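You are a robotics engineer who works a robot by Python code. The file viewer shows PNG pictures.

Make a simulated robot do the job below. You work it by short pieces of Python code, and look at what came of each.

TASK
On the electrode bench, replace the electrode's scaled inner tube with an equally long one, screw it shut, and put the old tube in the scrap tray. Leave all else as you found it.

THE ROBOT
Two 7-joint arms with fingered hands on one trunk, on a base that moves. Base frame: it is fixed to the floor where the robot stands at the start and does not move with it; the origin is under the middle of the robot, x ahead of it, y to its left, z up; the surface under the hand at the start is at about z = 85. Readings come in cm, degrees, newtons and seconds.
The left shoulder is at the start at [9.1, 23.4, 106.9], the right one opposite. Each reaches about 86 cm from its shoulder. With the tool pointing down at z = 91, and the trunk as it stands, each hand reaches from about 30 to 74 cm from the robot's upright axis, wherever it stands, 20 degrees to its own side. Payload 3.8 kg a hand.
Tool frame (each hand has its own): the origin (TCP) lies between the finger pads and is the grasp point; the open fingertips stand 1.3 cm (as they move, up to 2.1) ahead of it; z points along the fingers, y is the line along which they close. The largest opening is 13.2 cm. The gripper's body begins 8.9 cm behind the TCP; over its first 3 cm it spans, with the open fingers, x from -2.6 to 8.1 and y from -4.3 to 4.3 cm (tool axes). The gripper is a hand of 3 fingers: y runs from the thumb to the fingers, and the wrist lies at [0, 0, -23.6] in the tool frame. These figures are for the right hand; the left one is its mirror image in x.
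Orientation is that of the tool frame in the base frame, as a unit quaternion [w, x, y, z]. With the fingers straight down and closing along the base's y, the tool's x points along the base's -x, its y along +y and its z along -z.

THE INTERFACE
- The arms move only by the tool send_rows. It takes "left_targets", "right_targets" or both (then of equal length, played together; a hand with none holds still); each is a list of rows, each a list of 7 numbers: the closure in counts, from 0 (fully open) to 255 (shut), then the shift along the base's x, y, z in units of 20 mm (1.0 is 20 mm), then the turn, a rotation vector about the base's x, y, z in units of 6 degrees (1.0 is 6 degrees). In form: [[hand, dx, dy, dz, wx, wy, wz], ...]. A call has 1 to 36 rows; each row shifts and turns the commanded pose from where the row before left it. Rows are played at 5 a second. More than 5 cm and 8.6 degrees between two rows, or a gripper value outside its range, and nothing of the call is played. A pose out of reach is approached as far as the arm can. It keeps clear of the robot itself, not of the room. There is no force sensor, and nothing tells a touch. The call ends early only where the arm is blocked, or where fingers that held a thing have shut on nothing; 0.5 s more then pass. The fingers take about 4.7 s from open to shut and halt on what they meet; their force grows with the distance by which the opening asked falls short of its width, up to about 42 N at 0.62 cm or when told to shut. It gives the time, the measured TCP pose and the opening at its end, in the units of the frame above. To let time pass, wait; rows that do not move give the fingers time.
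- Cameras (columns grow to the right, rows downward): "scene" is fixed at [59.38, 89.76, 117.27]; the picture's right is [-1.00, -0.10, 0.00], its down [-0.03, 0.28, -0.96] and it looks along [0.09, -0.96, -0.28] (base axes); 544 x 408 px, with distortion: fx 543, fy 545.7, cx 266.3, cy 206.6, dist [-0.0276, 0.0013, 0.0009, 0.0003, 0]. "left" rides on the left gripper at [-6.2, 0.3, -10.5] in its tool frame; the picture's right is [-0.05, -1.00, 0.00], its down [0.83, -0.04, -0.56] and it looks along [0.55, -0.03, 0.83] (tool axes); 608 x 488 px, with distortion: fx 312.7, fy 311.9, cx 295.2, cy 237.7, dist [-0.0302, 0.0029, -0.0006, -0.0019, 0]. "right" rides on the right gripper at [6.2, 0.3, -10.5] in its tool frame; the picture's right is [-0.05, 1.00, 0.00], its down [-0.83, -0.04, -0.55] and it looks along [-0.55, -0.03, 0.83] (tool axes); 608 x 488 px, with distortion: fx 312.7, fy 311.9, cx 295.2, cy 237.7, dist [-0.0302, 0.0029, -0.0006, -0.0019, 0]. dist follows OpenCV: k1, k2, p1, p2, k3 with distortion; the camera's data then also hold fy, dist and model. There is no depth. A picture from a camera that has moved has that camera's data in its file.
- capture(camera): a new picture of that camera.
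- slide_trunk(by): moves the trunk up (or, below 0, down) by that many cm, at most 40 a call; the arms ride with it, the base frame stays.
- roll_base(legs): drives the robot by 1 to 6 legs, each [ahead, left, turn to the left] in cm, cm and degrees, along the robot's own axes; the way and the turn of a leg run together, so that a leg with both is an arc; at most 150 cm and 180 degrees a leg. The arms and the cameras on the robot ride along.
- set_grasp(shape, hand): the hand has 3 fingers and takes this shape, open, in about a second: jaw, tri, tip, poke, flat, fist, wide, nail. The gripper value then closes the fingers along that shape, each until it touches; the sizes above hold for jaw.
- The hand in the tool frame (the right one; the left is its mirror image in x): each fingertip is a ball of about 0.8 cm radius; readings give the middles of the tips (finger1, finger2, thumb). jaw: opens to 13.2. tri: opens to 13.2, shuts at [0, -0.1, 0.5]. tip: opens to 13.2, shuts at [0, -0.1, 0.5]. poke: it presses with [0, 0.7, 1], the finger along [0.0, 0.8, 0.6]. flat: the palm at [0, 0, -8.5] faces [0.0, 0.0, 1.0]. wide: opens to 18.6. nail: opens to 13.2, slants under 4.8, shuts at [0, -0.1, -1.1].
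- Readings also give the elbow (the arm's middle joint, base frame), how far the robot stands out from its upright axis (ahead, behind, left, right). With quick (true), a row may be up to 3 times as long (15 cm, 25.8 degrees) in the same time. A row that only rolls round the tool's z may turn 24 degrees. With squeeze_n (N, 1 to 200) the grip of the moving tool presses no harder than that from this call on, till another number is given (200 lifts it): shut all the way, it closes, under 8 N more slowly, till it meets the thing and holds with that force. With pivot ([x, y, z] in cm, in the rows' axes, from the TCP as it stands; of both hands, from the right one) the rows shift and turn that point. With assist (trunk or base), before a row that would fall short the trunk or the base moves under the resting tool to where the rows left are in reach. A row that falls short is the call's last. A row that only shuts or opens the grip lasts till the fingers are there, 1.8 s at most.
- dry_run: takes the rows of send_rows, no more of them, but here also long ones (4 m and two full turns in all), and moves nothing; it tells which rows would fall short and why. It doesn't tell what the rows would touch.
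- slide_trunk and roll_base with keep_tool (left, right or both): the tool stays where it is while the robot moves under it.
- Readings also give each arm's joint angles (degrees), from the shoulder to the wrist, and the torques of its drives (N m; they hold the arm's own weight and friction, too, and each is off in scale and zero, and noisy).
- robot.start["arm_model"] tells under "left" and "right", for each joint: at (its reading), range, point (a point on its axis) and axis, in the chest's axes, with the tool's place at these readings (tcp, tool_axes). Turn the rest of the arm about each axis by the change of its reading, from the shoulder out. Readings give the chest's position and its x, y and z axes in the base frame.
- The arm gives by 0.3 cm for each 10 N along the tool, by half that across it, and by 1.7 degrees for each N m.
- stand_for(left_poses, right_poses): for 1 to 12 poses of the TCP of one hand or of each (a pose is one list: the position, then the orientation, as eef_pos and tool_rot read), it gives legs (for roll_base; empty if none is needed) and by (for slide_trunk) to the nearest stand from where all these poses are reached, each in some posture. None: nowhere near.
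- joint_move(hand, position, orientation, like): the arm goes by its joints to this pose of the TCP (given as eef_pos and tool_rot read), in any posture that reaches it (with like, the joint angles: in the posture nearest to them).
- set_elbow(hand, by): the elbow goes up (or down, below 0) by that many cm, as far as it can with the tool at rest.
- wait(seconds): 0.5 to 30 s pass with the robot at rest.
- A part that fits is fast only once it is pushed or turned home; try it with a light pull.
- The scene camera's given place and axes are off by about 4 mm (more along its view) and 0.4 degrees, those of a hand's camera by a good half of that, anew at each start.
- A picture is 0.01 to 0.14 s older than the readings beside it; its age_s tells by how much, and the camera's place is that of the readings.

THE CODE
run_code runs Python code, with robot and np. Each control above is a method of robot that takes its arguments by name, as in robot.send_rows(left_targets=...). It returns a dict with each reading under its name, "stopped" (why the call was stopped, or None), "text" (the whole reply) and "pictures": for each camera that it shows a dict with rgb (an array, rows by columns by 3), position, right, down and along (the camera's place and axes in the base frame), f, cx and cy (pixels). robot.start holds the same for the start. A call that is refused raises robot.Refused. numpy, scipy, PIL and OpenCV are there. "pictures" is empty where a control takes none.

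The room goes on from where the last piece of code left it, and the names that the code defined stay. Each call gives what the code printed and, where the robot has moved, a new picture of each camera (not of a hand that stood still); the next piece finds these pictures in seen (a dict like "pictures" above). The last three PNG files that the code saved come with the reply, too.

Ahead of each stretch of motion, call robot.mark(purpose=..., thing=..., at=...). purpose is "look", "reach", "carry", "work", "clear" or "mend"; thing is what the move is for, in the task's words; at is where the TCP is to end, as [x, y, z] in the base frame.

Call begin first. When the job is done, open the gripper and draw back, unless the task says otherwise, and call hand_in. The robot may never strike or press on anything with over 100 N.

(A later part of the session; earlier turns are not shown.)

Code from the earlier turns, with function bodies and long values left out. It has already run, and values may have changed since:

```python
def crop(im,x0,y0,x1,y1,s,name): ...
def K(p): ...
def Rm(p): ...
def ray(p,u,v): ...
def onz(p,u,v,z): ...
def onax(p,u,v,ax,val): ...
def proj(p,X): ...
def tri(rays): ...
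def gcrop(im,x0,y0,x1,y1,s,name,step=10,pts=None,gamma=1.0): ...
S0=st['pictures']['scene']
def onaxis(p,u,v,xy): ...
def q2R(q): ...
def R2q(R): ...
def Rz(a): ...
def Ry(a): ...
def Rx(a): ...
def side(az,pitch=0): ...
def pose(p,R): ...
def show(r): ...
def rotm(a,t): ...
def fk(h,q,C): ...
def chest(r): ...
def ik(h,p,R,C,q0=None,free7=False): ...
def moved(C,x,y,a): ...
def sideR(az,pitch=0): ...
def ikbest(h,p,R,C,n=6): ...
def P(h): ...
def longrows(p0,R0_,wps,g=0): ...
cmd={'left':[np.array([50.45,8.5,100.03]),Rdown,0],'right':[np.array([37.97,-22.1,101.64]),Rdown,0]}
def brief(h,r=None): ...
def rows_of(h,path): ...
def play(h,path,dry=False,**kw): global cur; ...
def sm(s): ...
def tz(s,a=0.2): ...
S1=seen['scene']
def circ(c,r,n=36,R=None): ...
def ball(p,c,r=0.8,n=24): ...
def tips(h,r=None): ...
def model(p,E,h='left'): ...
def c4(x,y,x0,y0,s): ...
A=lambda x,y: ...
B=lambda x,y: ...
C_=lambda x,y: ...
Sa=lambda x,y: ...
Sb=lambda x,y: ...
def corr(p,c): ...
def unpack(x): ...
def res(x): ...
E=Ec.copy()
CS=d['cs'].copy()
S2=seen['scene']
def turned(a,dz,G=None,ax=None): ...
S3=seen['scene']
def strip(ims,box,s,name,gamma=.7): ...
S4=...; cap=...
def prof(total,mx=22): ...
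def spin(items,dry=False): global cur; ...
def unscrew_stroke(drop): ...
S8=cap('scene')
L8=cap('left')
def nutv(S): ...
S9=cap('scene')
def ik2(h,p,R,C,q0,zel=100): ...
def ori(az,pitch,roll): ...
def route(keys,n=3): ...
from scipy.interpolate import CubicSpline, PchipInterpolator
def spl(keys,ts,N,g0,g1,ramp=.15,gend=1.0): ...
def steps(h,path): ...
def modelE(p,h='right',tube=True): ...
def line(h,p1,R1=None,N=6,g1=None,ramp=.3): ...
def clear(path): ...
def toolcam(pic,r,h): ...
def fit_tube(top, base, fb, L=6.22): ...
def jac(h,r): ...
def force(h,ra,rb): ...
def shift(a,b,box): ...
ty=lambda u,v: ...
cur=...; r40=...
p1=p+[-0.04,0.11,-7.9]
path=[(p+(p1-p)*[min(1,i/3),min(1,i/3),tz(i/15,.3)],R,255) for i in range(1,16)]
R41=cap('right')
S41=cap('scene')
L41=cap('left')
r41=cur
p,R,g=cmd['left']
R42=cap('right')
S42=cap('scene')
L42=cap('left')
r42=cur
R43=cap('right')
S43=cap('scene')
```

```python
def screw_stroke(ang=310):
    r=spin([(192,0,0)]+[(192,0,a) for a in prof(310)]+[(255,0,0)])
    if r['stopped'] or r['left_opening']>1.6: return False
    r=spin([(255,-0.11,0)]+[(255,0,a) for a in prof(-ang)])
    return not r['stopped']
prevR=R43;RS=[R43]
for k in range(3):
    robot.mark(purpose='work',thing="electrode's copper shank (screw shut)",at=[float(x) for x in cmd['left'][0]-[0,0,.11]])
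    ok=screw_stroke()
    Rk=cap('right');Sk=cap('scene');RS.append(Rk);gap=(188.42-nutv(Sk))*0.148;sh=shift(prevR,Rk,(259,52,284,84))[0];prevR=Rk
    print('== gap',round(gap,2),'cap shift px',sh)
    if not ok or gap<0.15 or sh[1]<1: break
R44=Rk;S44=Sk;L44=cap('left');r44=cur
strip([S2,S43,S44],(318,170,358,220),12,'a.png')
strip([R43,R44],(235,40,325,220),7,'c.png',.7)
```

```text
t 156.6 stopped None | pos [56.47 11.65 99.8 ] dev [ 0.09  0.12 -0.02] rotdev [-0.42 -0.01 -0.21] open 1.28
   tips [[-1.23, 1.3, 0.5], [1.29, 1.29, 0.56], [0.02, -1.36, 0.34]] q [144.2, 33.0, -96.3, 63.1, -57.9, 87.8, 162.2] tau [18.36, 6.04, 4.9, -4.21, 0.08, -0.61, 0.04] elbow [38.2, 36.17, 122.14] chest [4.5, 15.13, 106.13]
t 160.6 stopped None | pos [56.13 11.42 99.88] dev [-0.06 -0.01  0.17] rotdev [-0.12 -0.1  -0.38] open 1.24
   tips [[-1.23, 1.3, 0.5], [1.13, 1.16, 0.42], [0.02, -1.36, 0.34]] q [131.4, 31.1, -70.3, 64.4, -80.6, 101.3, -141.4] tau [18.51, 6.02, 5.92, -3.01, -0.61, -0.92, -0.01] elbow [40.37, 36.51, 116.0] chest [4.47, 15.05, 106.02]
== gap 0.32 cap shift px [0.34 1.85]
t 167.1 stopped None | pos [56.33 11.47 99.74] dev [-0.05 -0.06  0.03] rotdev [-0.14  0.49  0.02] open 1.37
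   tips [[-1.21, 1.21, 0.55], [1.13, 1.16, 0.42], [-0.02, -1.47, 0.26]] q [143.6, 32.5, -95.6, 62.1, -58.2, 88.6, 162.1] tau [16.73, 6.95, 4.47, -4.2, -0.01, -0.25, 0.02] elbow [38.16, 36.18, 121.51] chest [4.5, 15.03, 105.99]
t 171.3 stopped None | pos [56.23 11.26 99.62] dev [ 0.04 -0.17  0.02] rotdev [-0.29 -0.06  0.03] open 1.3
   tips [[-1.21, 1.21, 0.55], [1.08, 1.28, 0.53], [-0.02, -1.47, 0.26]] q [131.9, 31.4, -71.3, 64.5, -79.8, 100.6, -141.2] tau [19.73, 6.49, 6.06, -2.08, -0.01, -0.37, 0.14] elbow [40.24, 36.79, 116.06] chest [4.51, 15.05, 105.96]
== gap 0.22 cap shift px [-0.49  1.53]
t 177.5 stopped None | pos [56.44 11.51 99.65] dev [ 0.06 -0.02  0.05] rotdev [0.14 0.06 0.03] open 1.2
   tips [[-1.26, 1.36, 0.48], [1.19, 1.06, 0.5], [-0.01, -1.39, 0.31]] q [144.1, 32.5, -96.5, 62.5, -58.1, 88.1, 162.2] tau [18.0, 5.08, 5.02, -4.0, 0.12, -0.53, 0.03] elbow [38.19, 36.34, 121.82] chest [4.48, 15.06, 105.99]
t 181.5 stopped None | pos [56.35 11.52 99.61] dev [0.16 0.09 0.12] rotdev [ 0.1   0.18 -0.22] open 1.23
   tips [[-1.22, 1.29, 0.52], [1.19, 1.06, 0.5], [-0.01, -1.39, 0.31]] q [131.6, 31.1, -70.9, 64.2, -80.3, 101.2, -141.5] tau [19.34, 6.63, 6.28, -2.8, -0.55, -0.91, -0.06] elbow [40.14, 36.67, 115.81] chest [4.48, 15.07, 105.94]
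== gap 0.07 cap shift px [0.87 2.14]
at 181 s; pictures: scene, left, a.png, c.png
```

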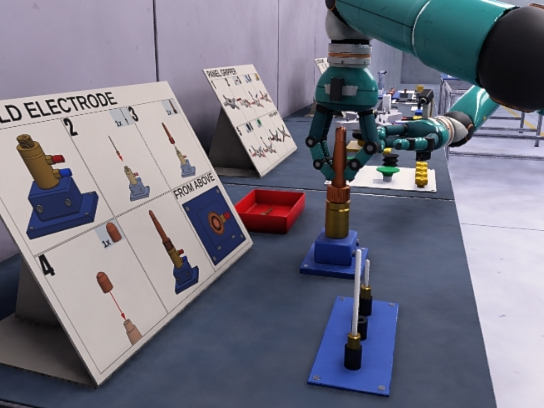

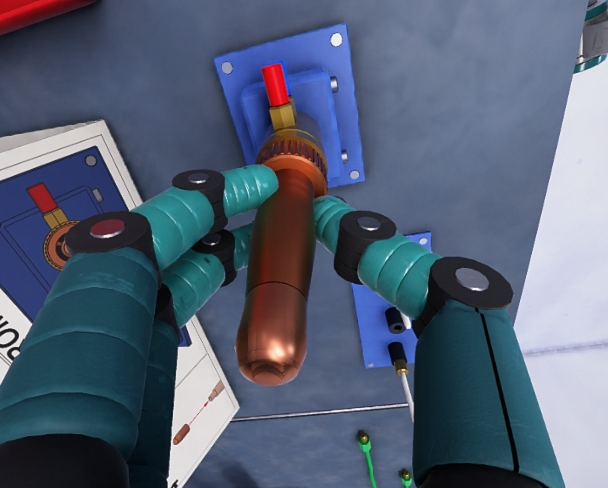

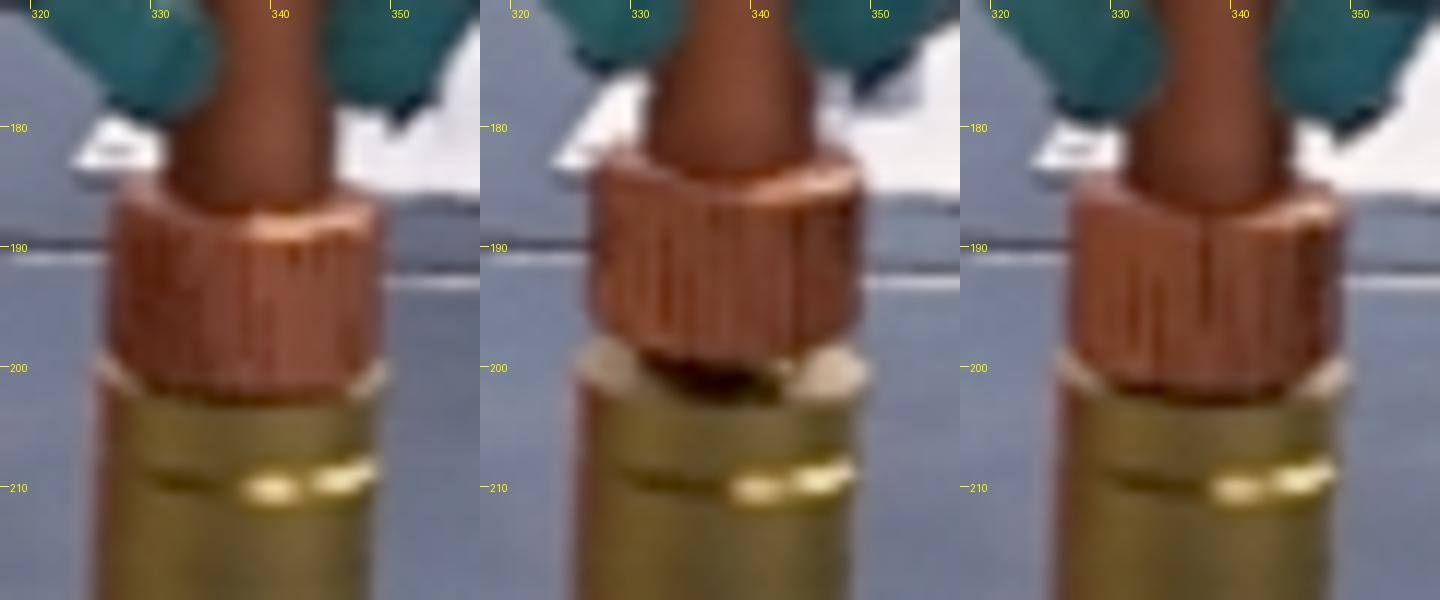

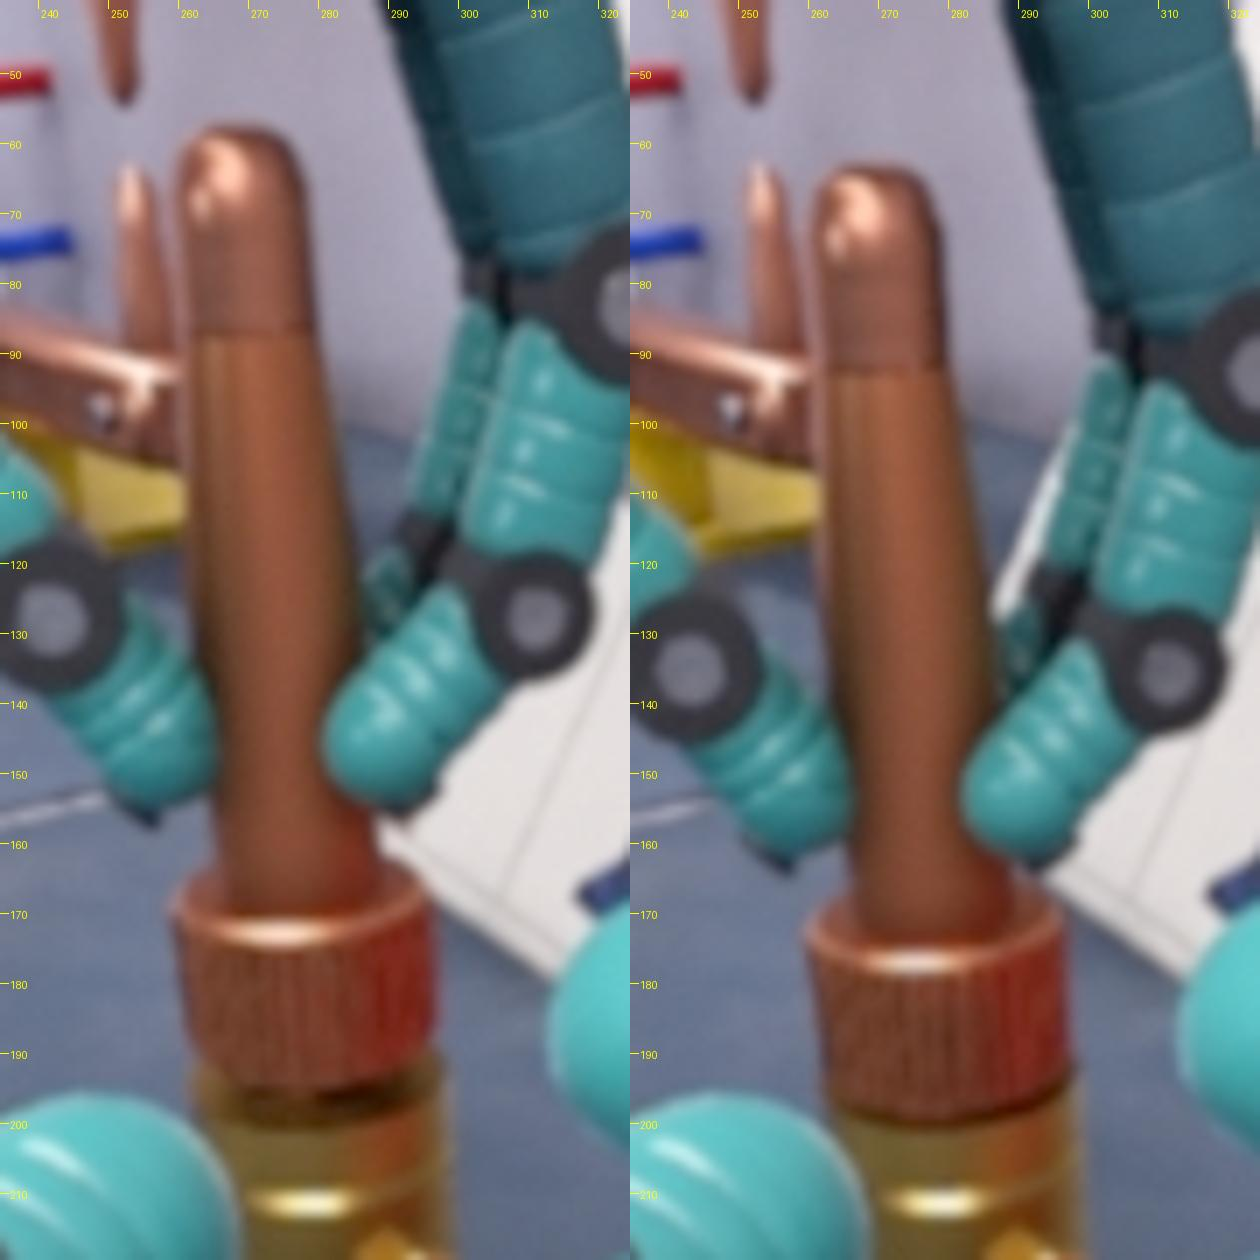

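```python
robot.mark(purpose='work',thing="electrode's copper shank (screw tight)",at=[float(x) for x in cmd['left'][0]-[0,0,.05]])
r=spin([(192,0,0)]+[(192,0,a) for a in prof(310)]+[(255,0,0)])
LA=cap('left');tot=0;LS=[LA]
if not r['stopped'] and r['left_opening']<1.6:
    r=spin([(255,-0.05,0)]+[(255,0,a) for a in prof(-175,20)]);tot=175;LS.append(cap('left'))
    while tot<300 and not r['stopped'] and r['left_joint torques'][6]>-0.28:
        r=spin([(255,0,-7),(255,0,-7),(255,0,-6)]);tot+=20;LS.append(cap('left'))
print('turned',tot)
R45=cap('right');S45=cap('scene');r45=cur;print('gap',(188.42-nutv(S45))*0.148,shift(R44,R45,(259,52,284,84)))
strip([S2,S44,S45],(318,170,358,220),12,'a.png')
strip([LS[0]]+LS[-2:],(255,125,330,185),8,'b.png',.7)
```

```text
t 187.8 stopped None | pos [56.41 11.46 99.52] dev [ 0.03 -0.07  0.03] rotdev [-0.09  0.14 -0.21] open 1.32
   tips [[-1.25, 1.45, 0.51], [1.25, 1.29, 0.52], [-0.01, -1.39, 0.31]] q [143.8, 32.7, -95.9, 62.8, -58.4, 88.1, 162.2] tau [17.32, 6.95, 5.12, -4.39, 0.06, -0.52, 0.02] elbow [37.88, 36.25, 121.49] chest [4.49, 15.06, 105.98]
t 190.7 stopped None | pos [56.31 11.03 99.5 ] dev [-0.13  0.    0.06] rotdev [ 0.23 -0.1   0.12] open 1.25
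   tips [[-1.24, 1.21, 0.5], [1.23, 1.16, 0.51], [-0.01, -1.39, 0.31]] q [135.9, 27.4, -78.8, 56.2, -74.3, 101.4, -10.3] tau [18.98, 7.8, 4.52, -2.56, -0.29, -0.39, -0.11] elbow [39.46, 33.84, 117.59] chest [4.5, 15.03, 105.98]
t 191.7 stopped None | pos [56.35 11.01 99.52] dev [-0.   -0.02  0.08] rotdev [0.06 0.   0.09] open 1.3
   tips [[-1.24, 1.21, 0.5], [1.23, 1.24, 0.38], [-0.01, -1.39, 0.31]] q [135.2, 27.9, -77.3, 57.7, -75.7, 101.5, -29.2] tau [18.45, 7.96, 5.2, -2.59, -0.83, -0.72, -0.4] elbow [39.37, 34.47, 117.39] chest [4.46, 15.05, 105.98]
turned 195
gap 0.018783490669592878 (array([-0.58,  1.51]), 0.242)
at 192 s; pictures: scene, left, a.png, b.png
```

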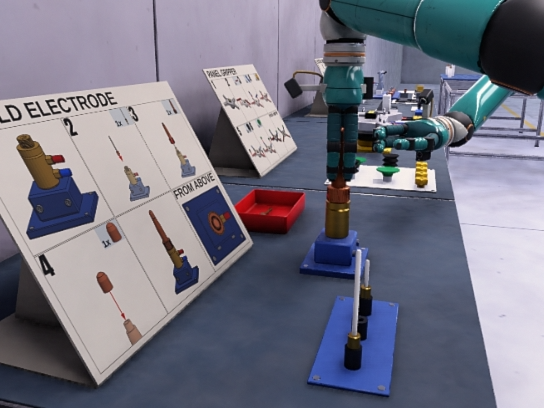

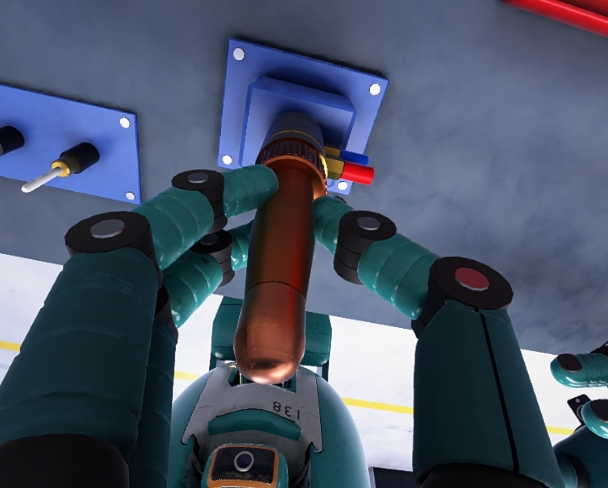

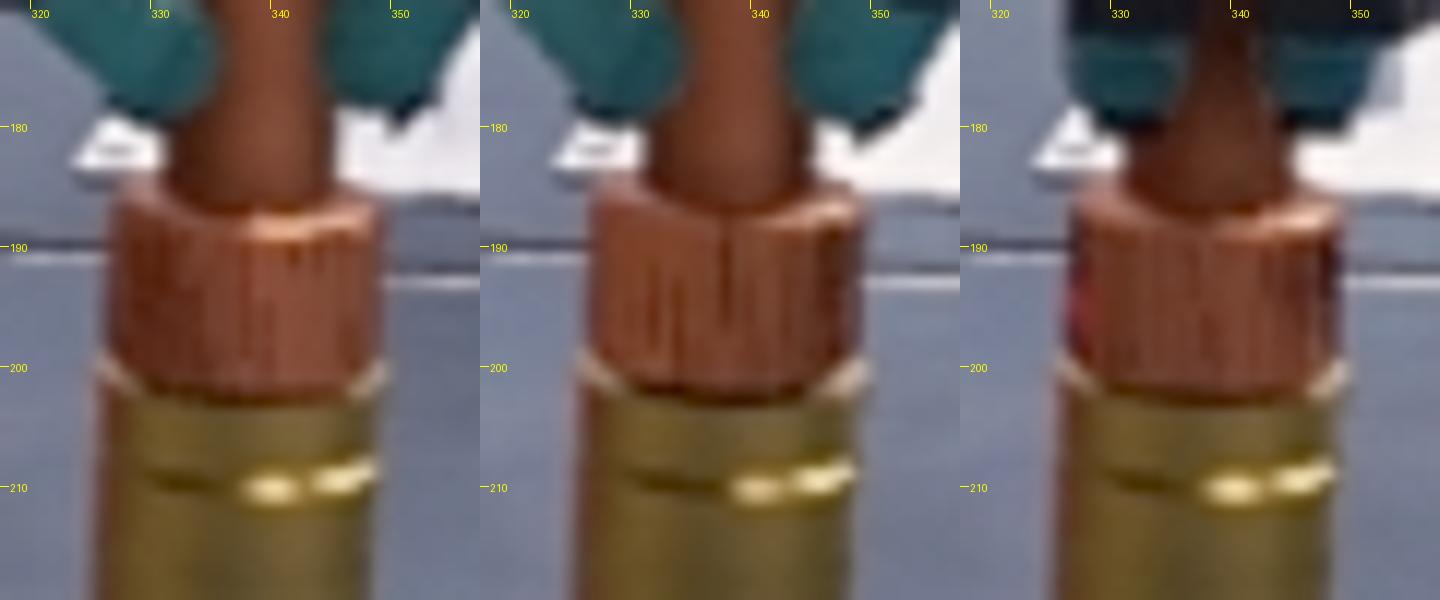

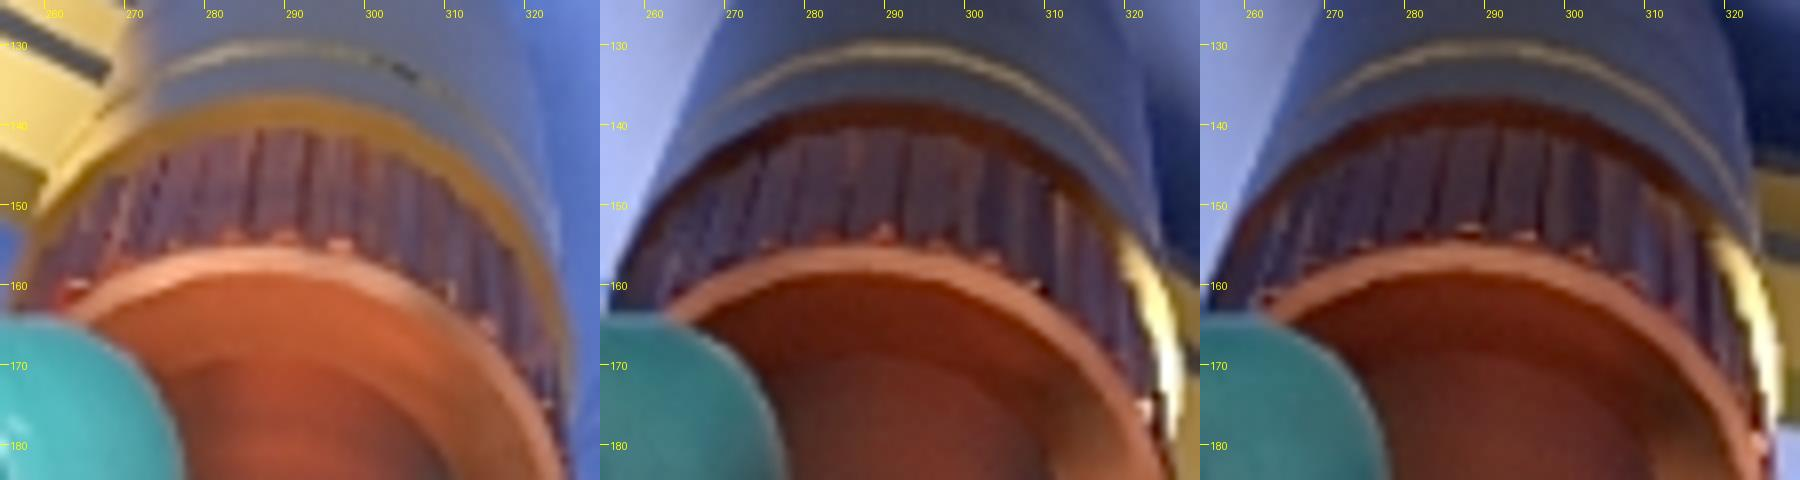

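```python
SS=[S45];RR=[R45];LL=[LS[-1]]
for k in range(3):
    r=spin([(255,0,-3),(255,0,-3),(255,0,-2)]);tot+=8
    SS.append(cap('scene'));RR.append(cap('right'));LL.append(cap('left'))
    if r['stopped'] or r['left_joint torques'][6]<-0.9: break
print(tot,[round((188.42-nutv(S))*0.148,3) for S in SS])
strip(LL,(262,132,322,175),8,'a.png',.6)
strip(RR,(255,165,303,207),10,'b.png',.6)
strip(SS,(322,182,354,208),15,'c.png',.6)
```

```text
t 192.8 stopped None | pos [56.26 11.18 99.46] dev [-0.06  0.14  0.02] rotdev [0.3  0.01 0.4 ] open 1.27
   tips [[-1.18, 1.43, 0.42], [1.23, 1.24, 0.38], [-0.01, -1.39, 0.31]] q [135.9, 28.2, -78.6, 58.3, -74.8, 100.8, -36.8] tau [19.48, 7.28, 5.05, -3.27, -0.65, -0.56, -0.49] elbow [39.73, 34.55, 117.51] chest [4.46, 15.04, 105.93]
t 193.6 stopped None | pos [55.96 11.08 99.56] dev [-0.32  0.03  0.12] rotdev [ 0.15 -0.3  -0.13] open 1.22
   tips [[-1.2, 1.53, 0.55], [1.24, 0.84, 0.45], [-0.01, -1.39, 0.31]] q [135.6, 28.7, -78.0, 59.8, -75.4, 100.7, -44.4] tau [18.69, 8.96, 5.37, -4.05, -1.73, -1.61, -0.07] elbow [39.56, 34.89, 117.72] chest [4.38, 15.1, 106.03]
t 194.5 stopped None | pos [56.09 11.25 99.47] dev [-0.16  0.18  0.03] rotdev [0.24 0.05 0.08] open 1.23
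   tips [[-1.09, 1.57, 0.64], [1.23, 0.58, 0.32], [0.03, -1.29, 0.29]] q [135.3, 28.9, -77.4, 60.2, -75.9, 100.9, -52.0] tau [19.32, 7.76, 5.8, -4.03, -1.68, -2.32, -0.27] elbow [39.6, 34.98, 117.53] chest [4.37, 15.12, 106.03]
219 [0.019, 0.03, 0.025, 0.048]
at 195 s; pictures: scene, right, left, a.png, b.png, c.png
```

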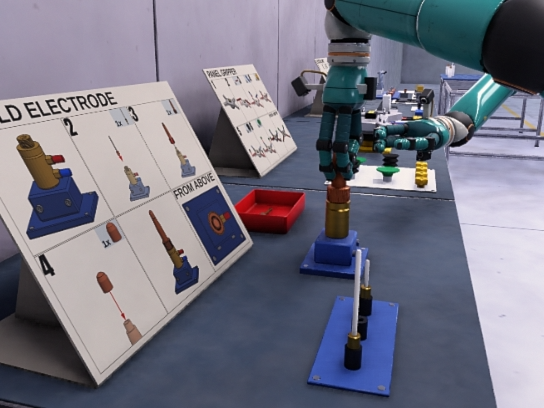

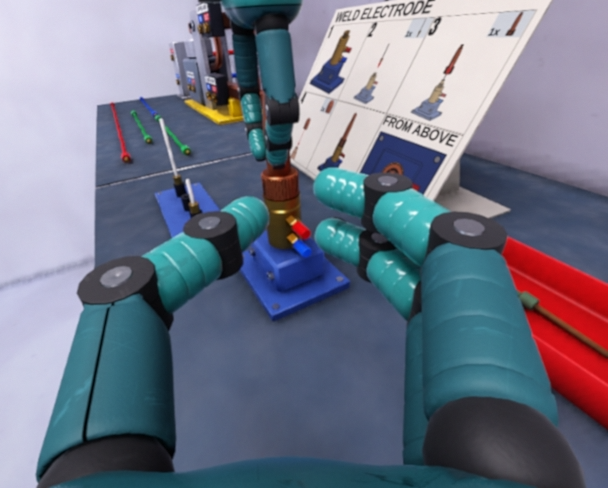

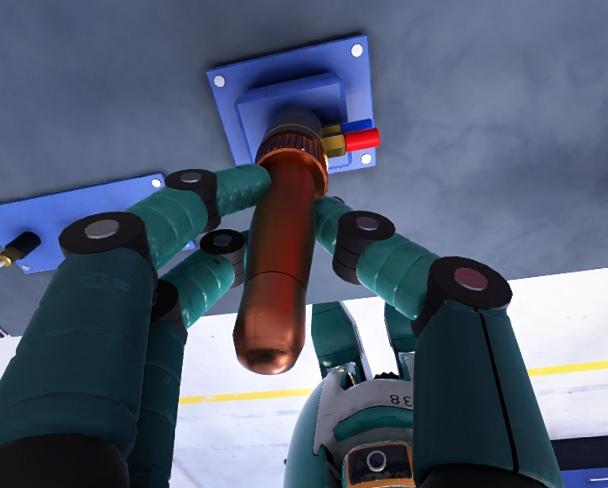

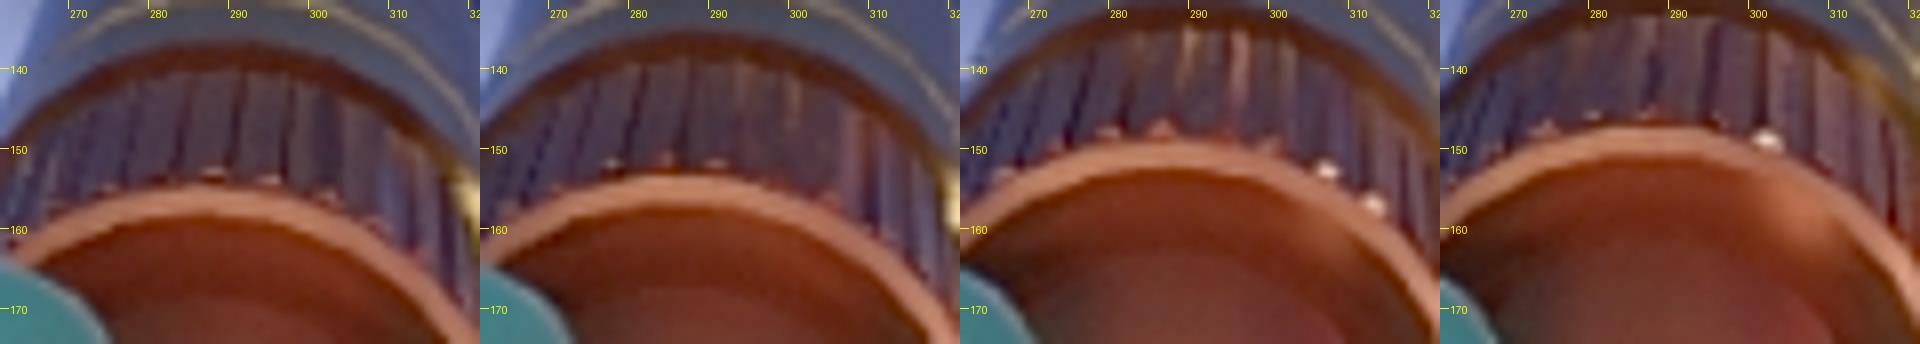

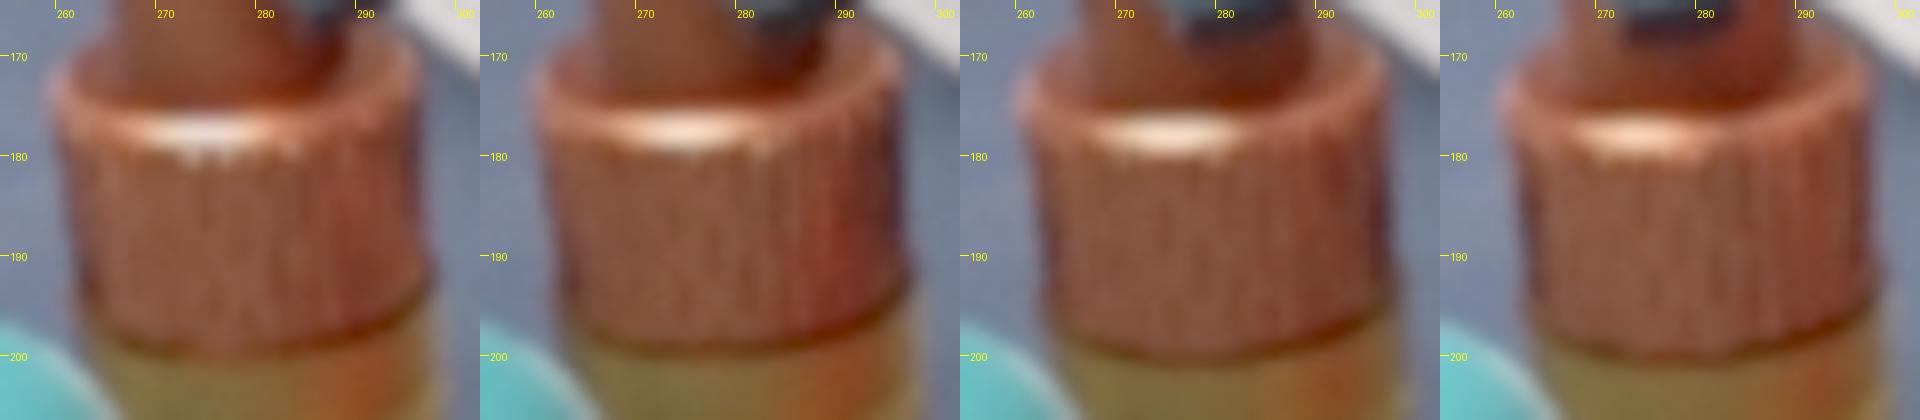

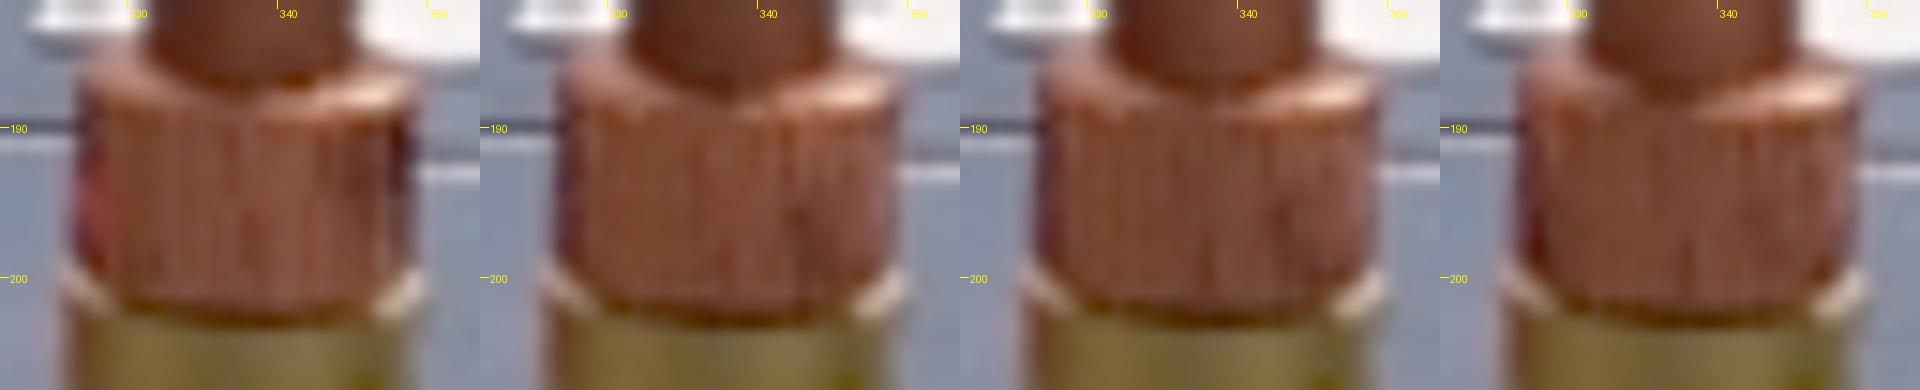

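```python
now=np.mean([cap('scene')['rgb'].astype(float) for i in range(3)],0)
ims={'S0':S0['rgb'],'S1':S1['rgb'],'S2':S2['rgb'],'S3(82deg open)':S3['rgb'],'S4(292 open)':S4['rgb'],'S44(195 before end)':S44['rgb'],'S45':S45['rgb'],'now':now}
for k,im in ims.items():
    im=im.astype(float)
    g=im[...,1]
    print(k.ljust(20),'L',g[197:204,324:331].mean().round(1),'R',g[197:205,344:351].mean().round(1),'seam',im[200:206,332:343,0].mean(1).round(0),'topL',im[182:188,327:330,2].mean(1).round(0),'topR',im[182:188,347:349,2].mean(1).round(0))
strip([S2,S3,now.astype(np.uint8)],(322,180,354,208),18,'a.png',.6)
```

```text
S0                   L 54.5 R 56.3 seam [83. 81. 60. 52. 75. 76.] topL [184. 211. 107.  79.  73.  51.] topR [218. 227. 227. 140.  70.  92.]
S1                   L 54.2 R 56.2 seam [82. 80. 59. 50. 74. 76.] topL [184. 210. 107.  80.  69.  36.] topR [220. 230. 230. 143.  76.  94.]
S2                   L 53.8 R 53.5 seam [80. 80. 59. 50. 73. 75.] topL [184. 209. 105.  78.  70.  37.] topR [228. 228. 228. 140.  74.  94.]
S3(82deg open)       L 60.0 R 52.3 seam [86. 82. 54. 46. 74. 76.] topL [185. 209. 108.  87.  76.  48.] topR [232. 236. 226. 114.  80. 125.]
S4(292 open)         L 62.4 R 56.5 seam [79. 67. 34. 40. 73. 77.] topL [182. 201.  98.  67.  50.  29.] topR [220. 226. 166.  76.  98. 144.]
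S44(195 before end)  L 63.9 R 57.1 seam [81. 74. 46. 41. 70. 73.] topL [179. 205. 103.  81.  62.  34.] topR [230. 238. 208.  88.  87. 133.]
S45                  L 57.0 R 58.1 seam [76. 75. 55. 47. 71. 73.] topL [183. 211. 110.  81.  86.  59.] topR [232. 238. 232. 155.  84. 121.]
now                  L 56.2 R 56.0 seam [69. 69. 51. 43. 70. 72.] topL [180. 212. 111.  78.  77.  52.] topR [235. 233. 232. 152.  80. 119.]
at 195 s; pictures: a.png
```

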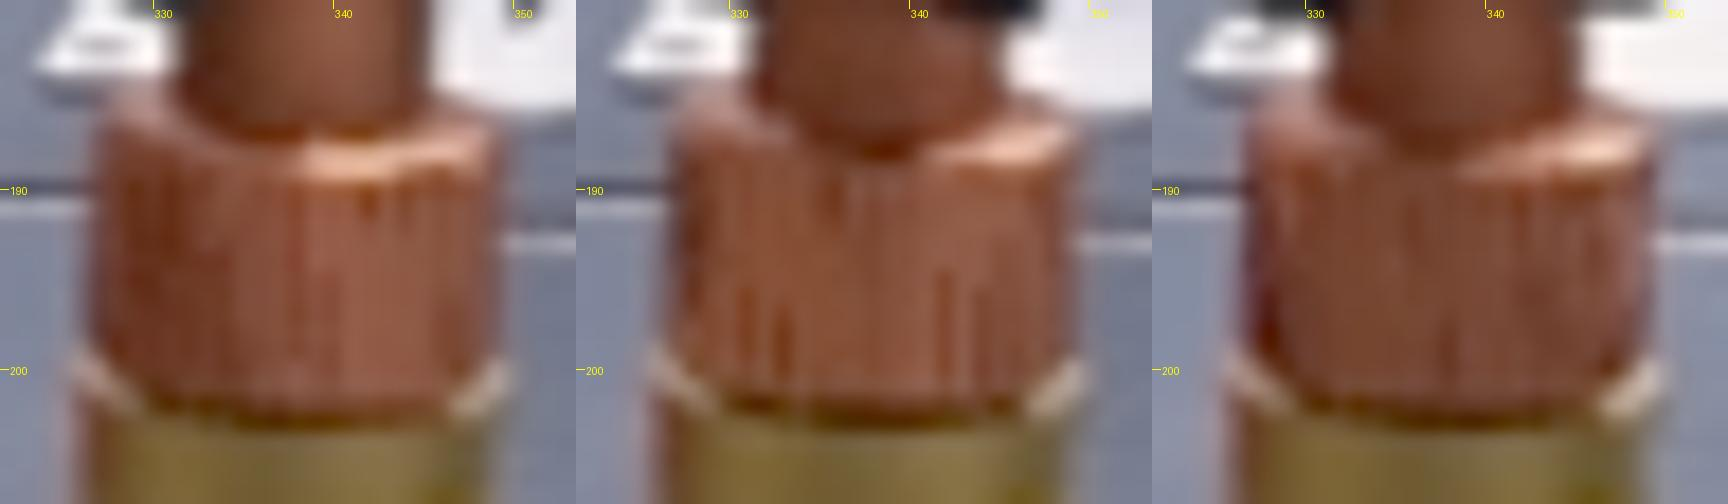

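```python
p,R,g=cmd['left'];END=np.array([48,21,110.5])
robot.mark(purpose='clear',thing='electrode',at=[float(x) for x in END])
r=play('left',[(p,R,180)])
N=20;f=PchipInterpolator([0,.45,1],np.array([p,p+[0,0,9.3],END]))
pl=[(f(tz(i/N,.25)),R,180*(1-i/N)) for i in range(1,N+1)]
q,Rq,gq=cmd['right'];pr=[(q,Rq,gq*(1-i/N)) for i in range(1,N+1)]
rl,rr=rows_of('left',pl),rows_of('right',pr)
r=robot.dry_run(left_targets=rl,right_targets=rr);print(r['text'])
if 'fall short' not in r['text'] and cur['left_opening']>3:
    r=robot.send_rows(left_targets=rl,right_targets=rr);cur=r
    cmd['left']=list(pl[-1]);cmd['right']=list(pr[-1]);brief('left');brief('right')
SF=cap('scene');RF=cap('right');LF=cap('left')
for n,b in dict(cap=(332,122,348,146),nut=(324,180,352,206),plate=(298,228,354,280),rack=(305,335,395,398),tray=(284,188,308,236),board=(20,120,200,300)).items(): print(n,shift(S0,SF,b))
strip([S0,SF],(225,115,410,400),4,'a.png',.8)
```

```text
t 196.1 stopped None | pos [56.17 11.09 99.61] dev [-0.08  0.02  0.17] rotdev [ 0.08 -0.15 -0.18] open 3.88
   tips [[-1.22, 2.89, 0.44], [1.25, 2.78, 0.54], [0.02, -2.8, 0.38]] q [135.4, 28.8, -77.3, 59.6, -76.0, 100.8, -52.5] tau [16.52, 6.63, 4.35, -2.32, -0.01, -0.03, 0.09] elbow [39.58, 34.58, 117.56] chest [4.6, 15.0, 106.01]
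every row is in reach
left fingertips at the last pose, as now bent (base frame): [[50.3, 23.1, 110.2], [48.1, 24.1, 110.2], [46.9, 18.5, 110.1]]
right fingertips at the last pose, as now bent (base frame): [[49.1, -3.3, 102.7], [49.1, -3.3, 100.3], [46.3, -1.1, 101.5]]
t 200.3 stopped None | pos [ 48.03  21.02 110.62] dev [0.03 0.02 0.12] rotdev [ 0.05 -0.26 -0.18] open 13.21
   tips [[-1.23, 7.48, 0.48], [1.14, 7.39, 0.57], [0.07, -7.5, 0.31]] q [147.2, 51.1, -78.9, 83.7, -60.8, 106.3, -45.5] tau [13.94, 3.08, 4.7, -3.77, 0.05, 0.03, -0.03] elbow [35.35, 46.15, 125.19] chest [4.33, 15.1, 106.07]
t 200.3 stopped None | pos [ 47.44  -2.57 101.42] dev [-0.06 -0.07 -0.08] rotdev [ 0.07 -0.15 -0.17] open 13.19
   tips [[1.2, 7.31, 0.53], [-1.2, 7.45, 0.51], [-0.08, -7.49, 0.4]] q [122.8, 112.7, -116.1, 138.4, -101.8, -25.1, -84.6] tau [5.65, 0.95, 5.06, -0.39, -0.04, -0.63, -0.16] elbow [13.13, -39.69, 114.08] chest [4.33, 15.1, 106.07]
cap (array([ 0.19, -0.09]), 0.913)
nut (array([-0.03, -0.04]), 0.97)
plate (array([ 0.04, -0.11]), 0.988)
rack (array([ 0.01, -0.  ]), 0.986)
tray (array([-0.02,  0.04]), 0.994)
board (array([0.01, 0.  ]), 0.997)
at 200 s; pictures: scene, right, left, a.png
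```

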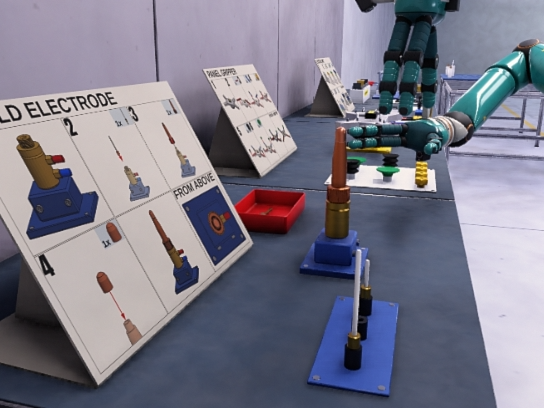

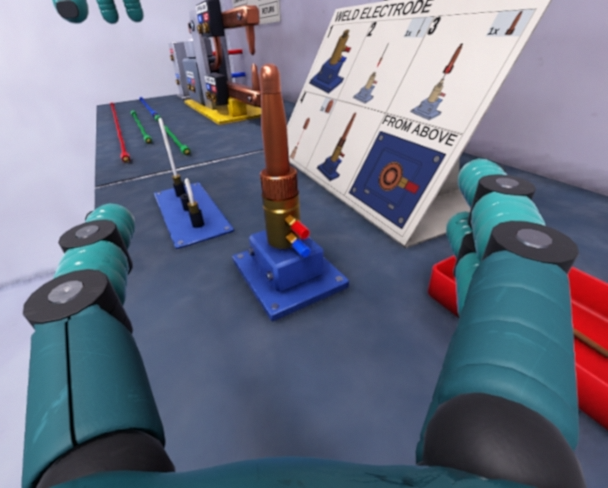

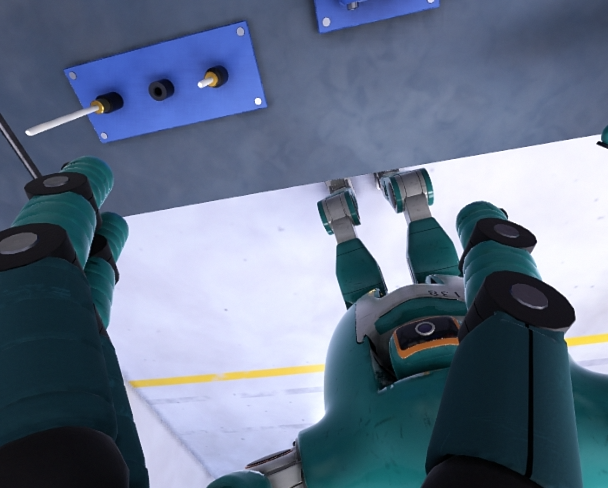

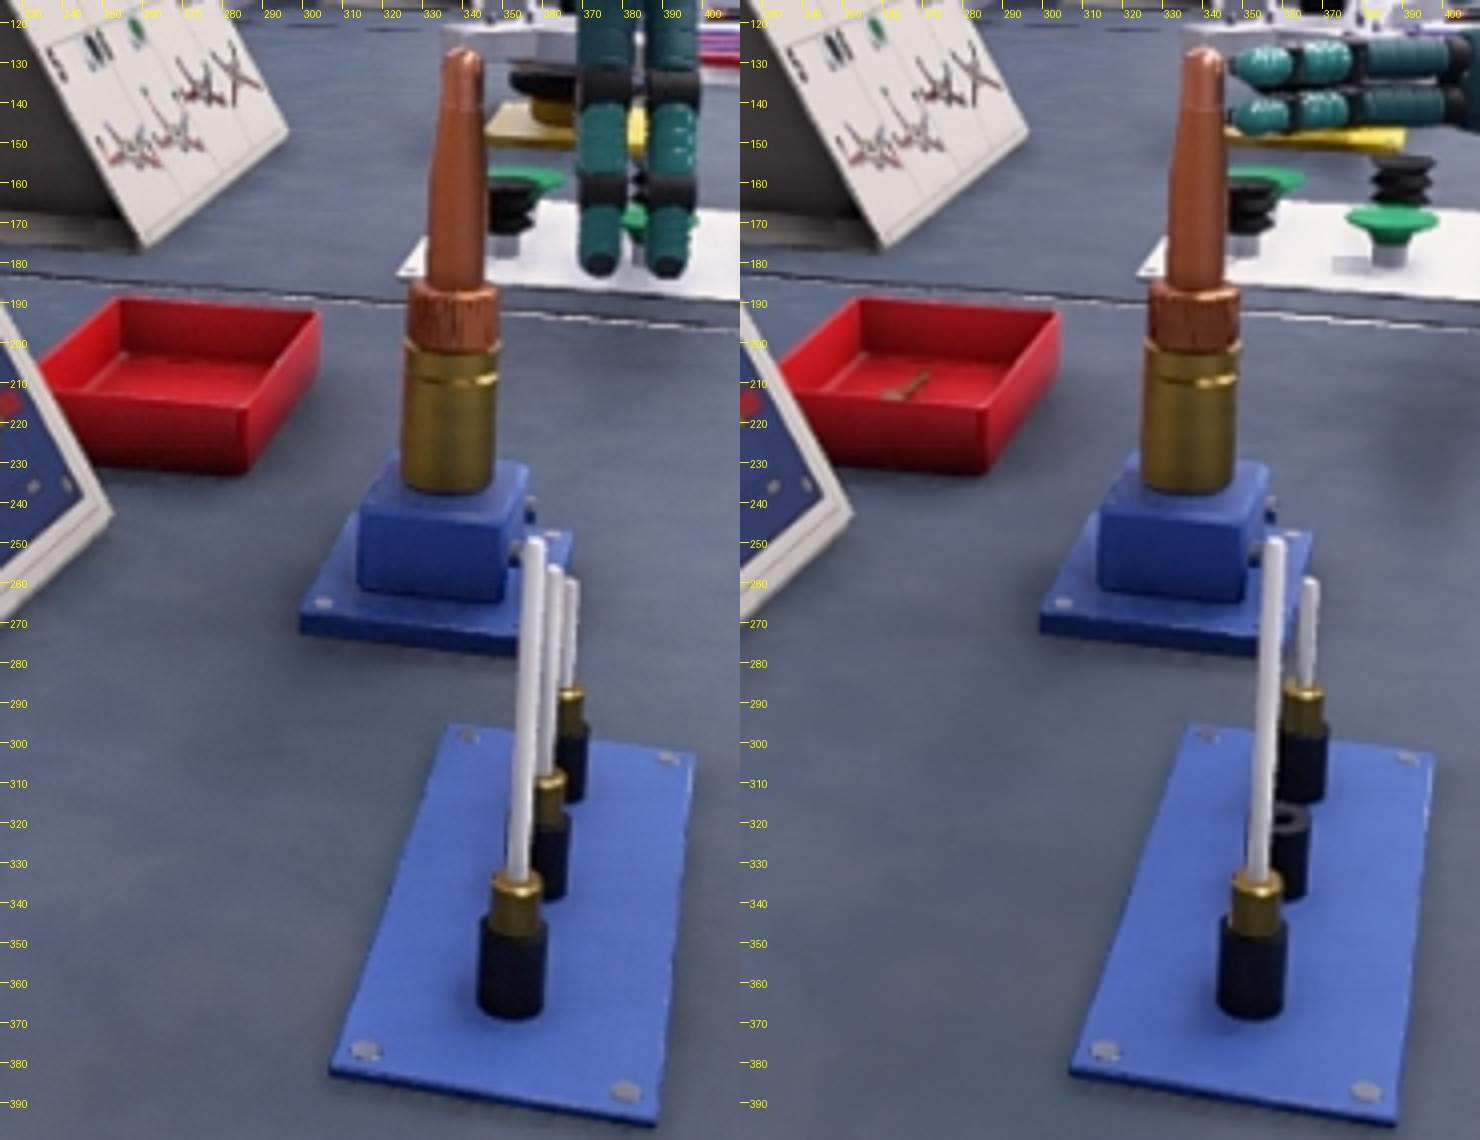

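Request:
hand_in()

```text
Handed in.
```

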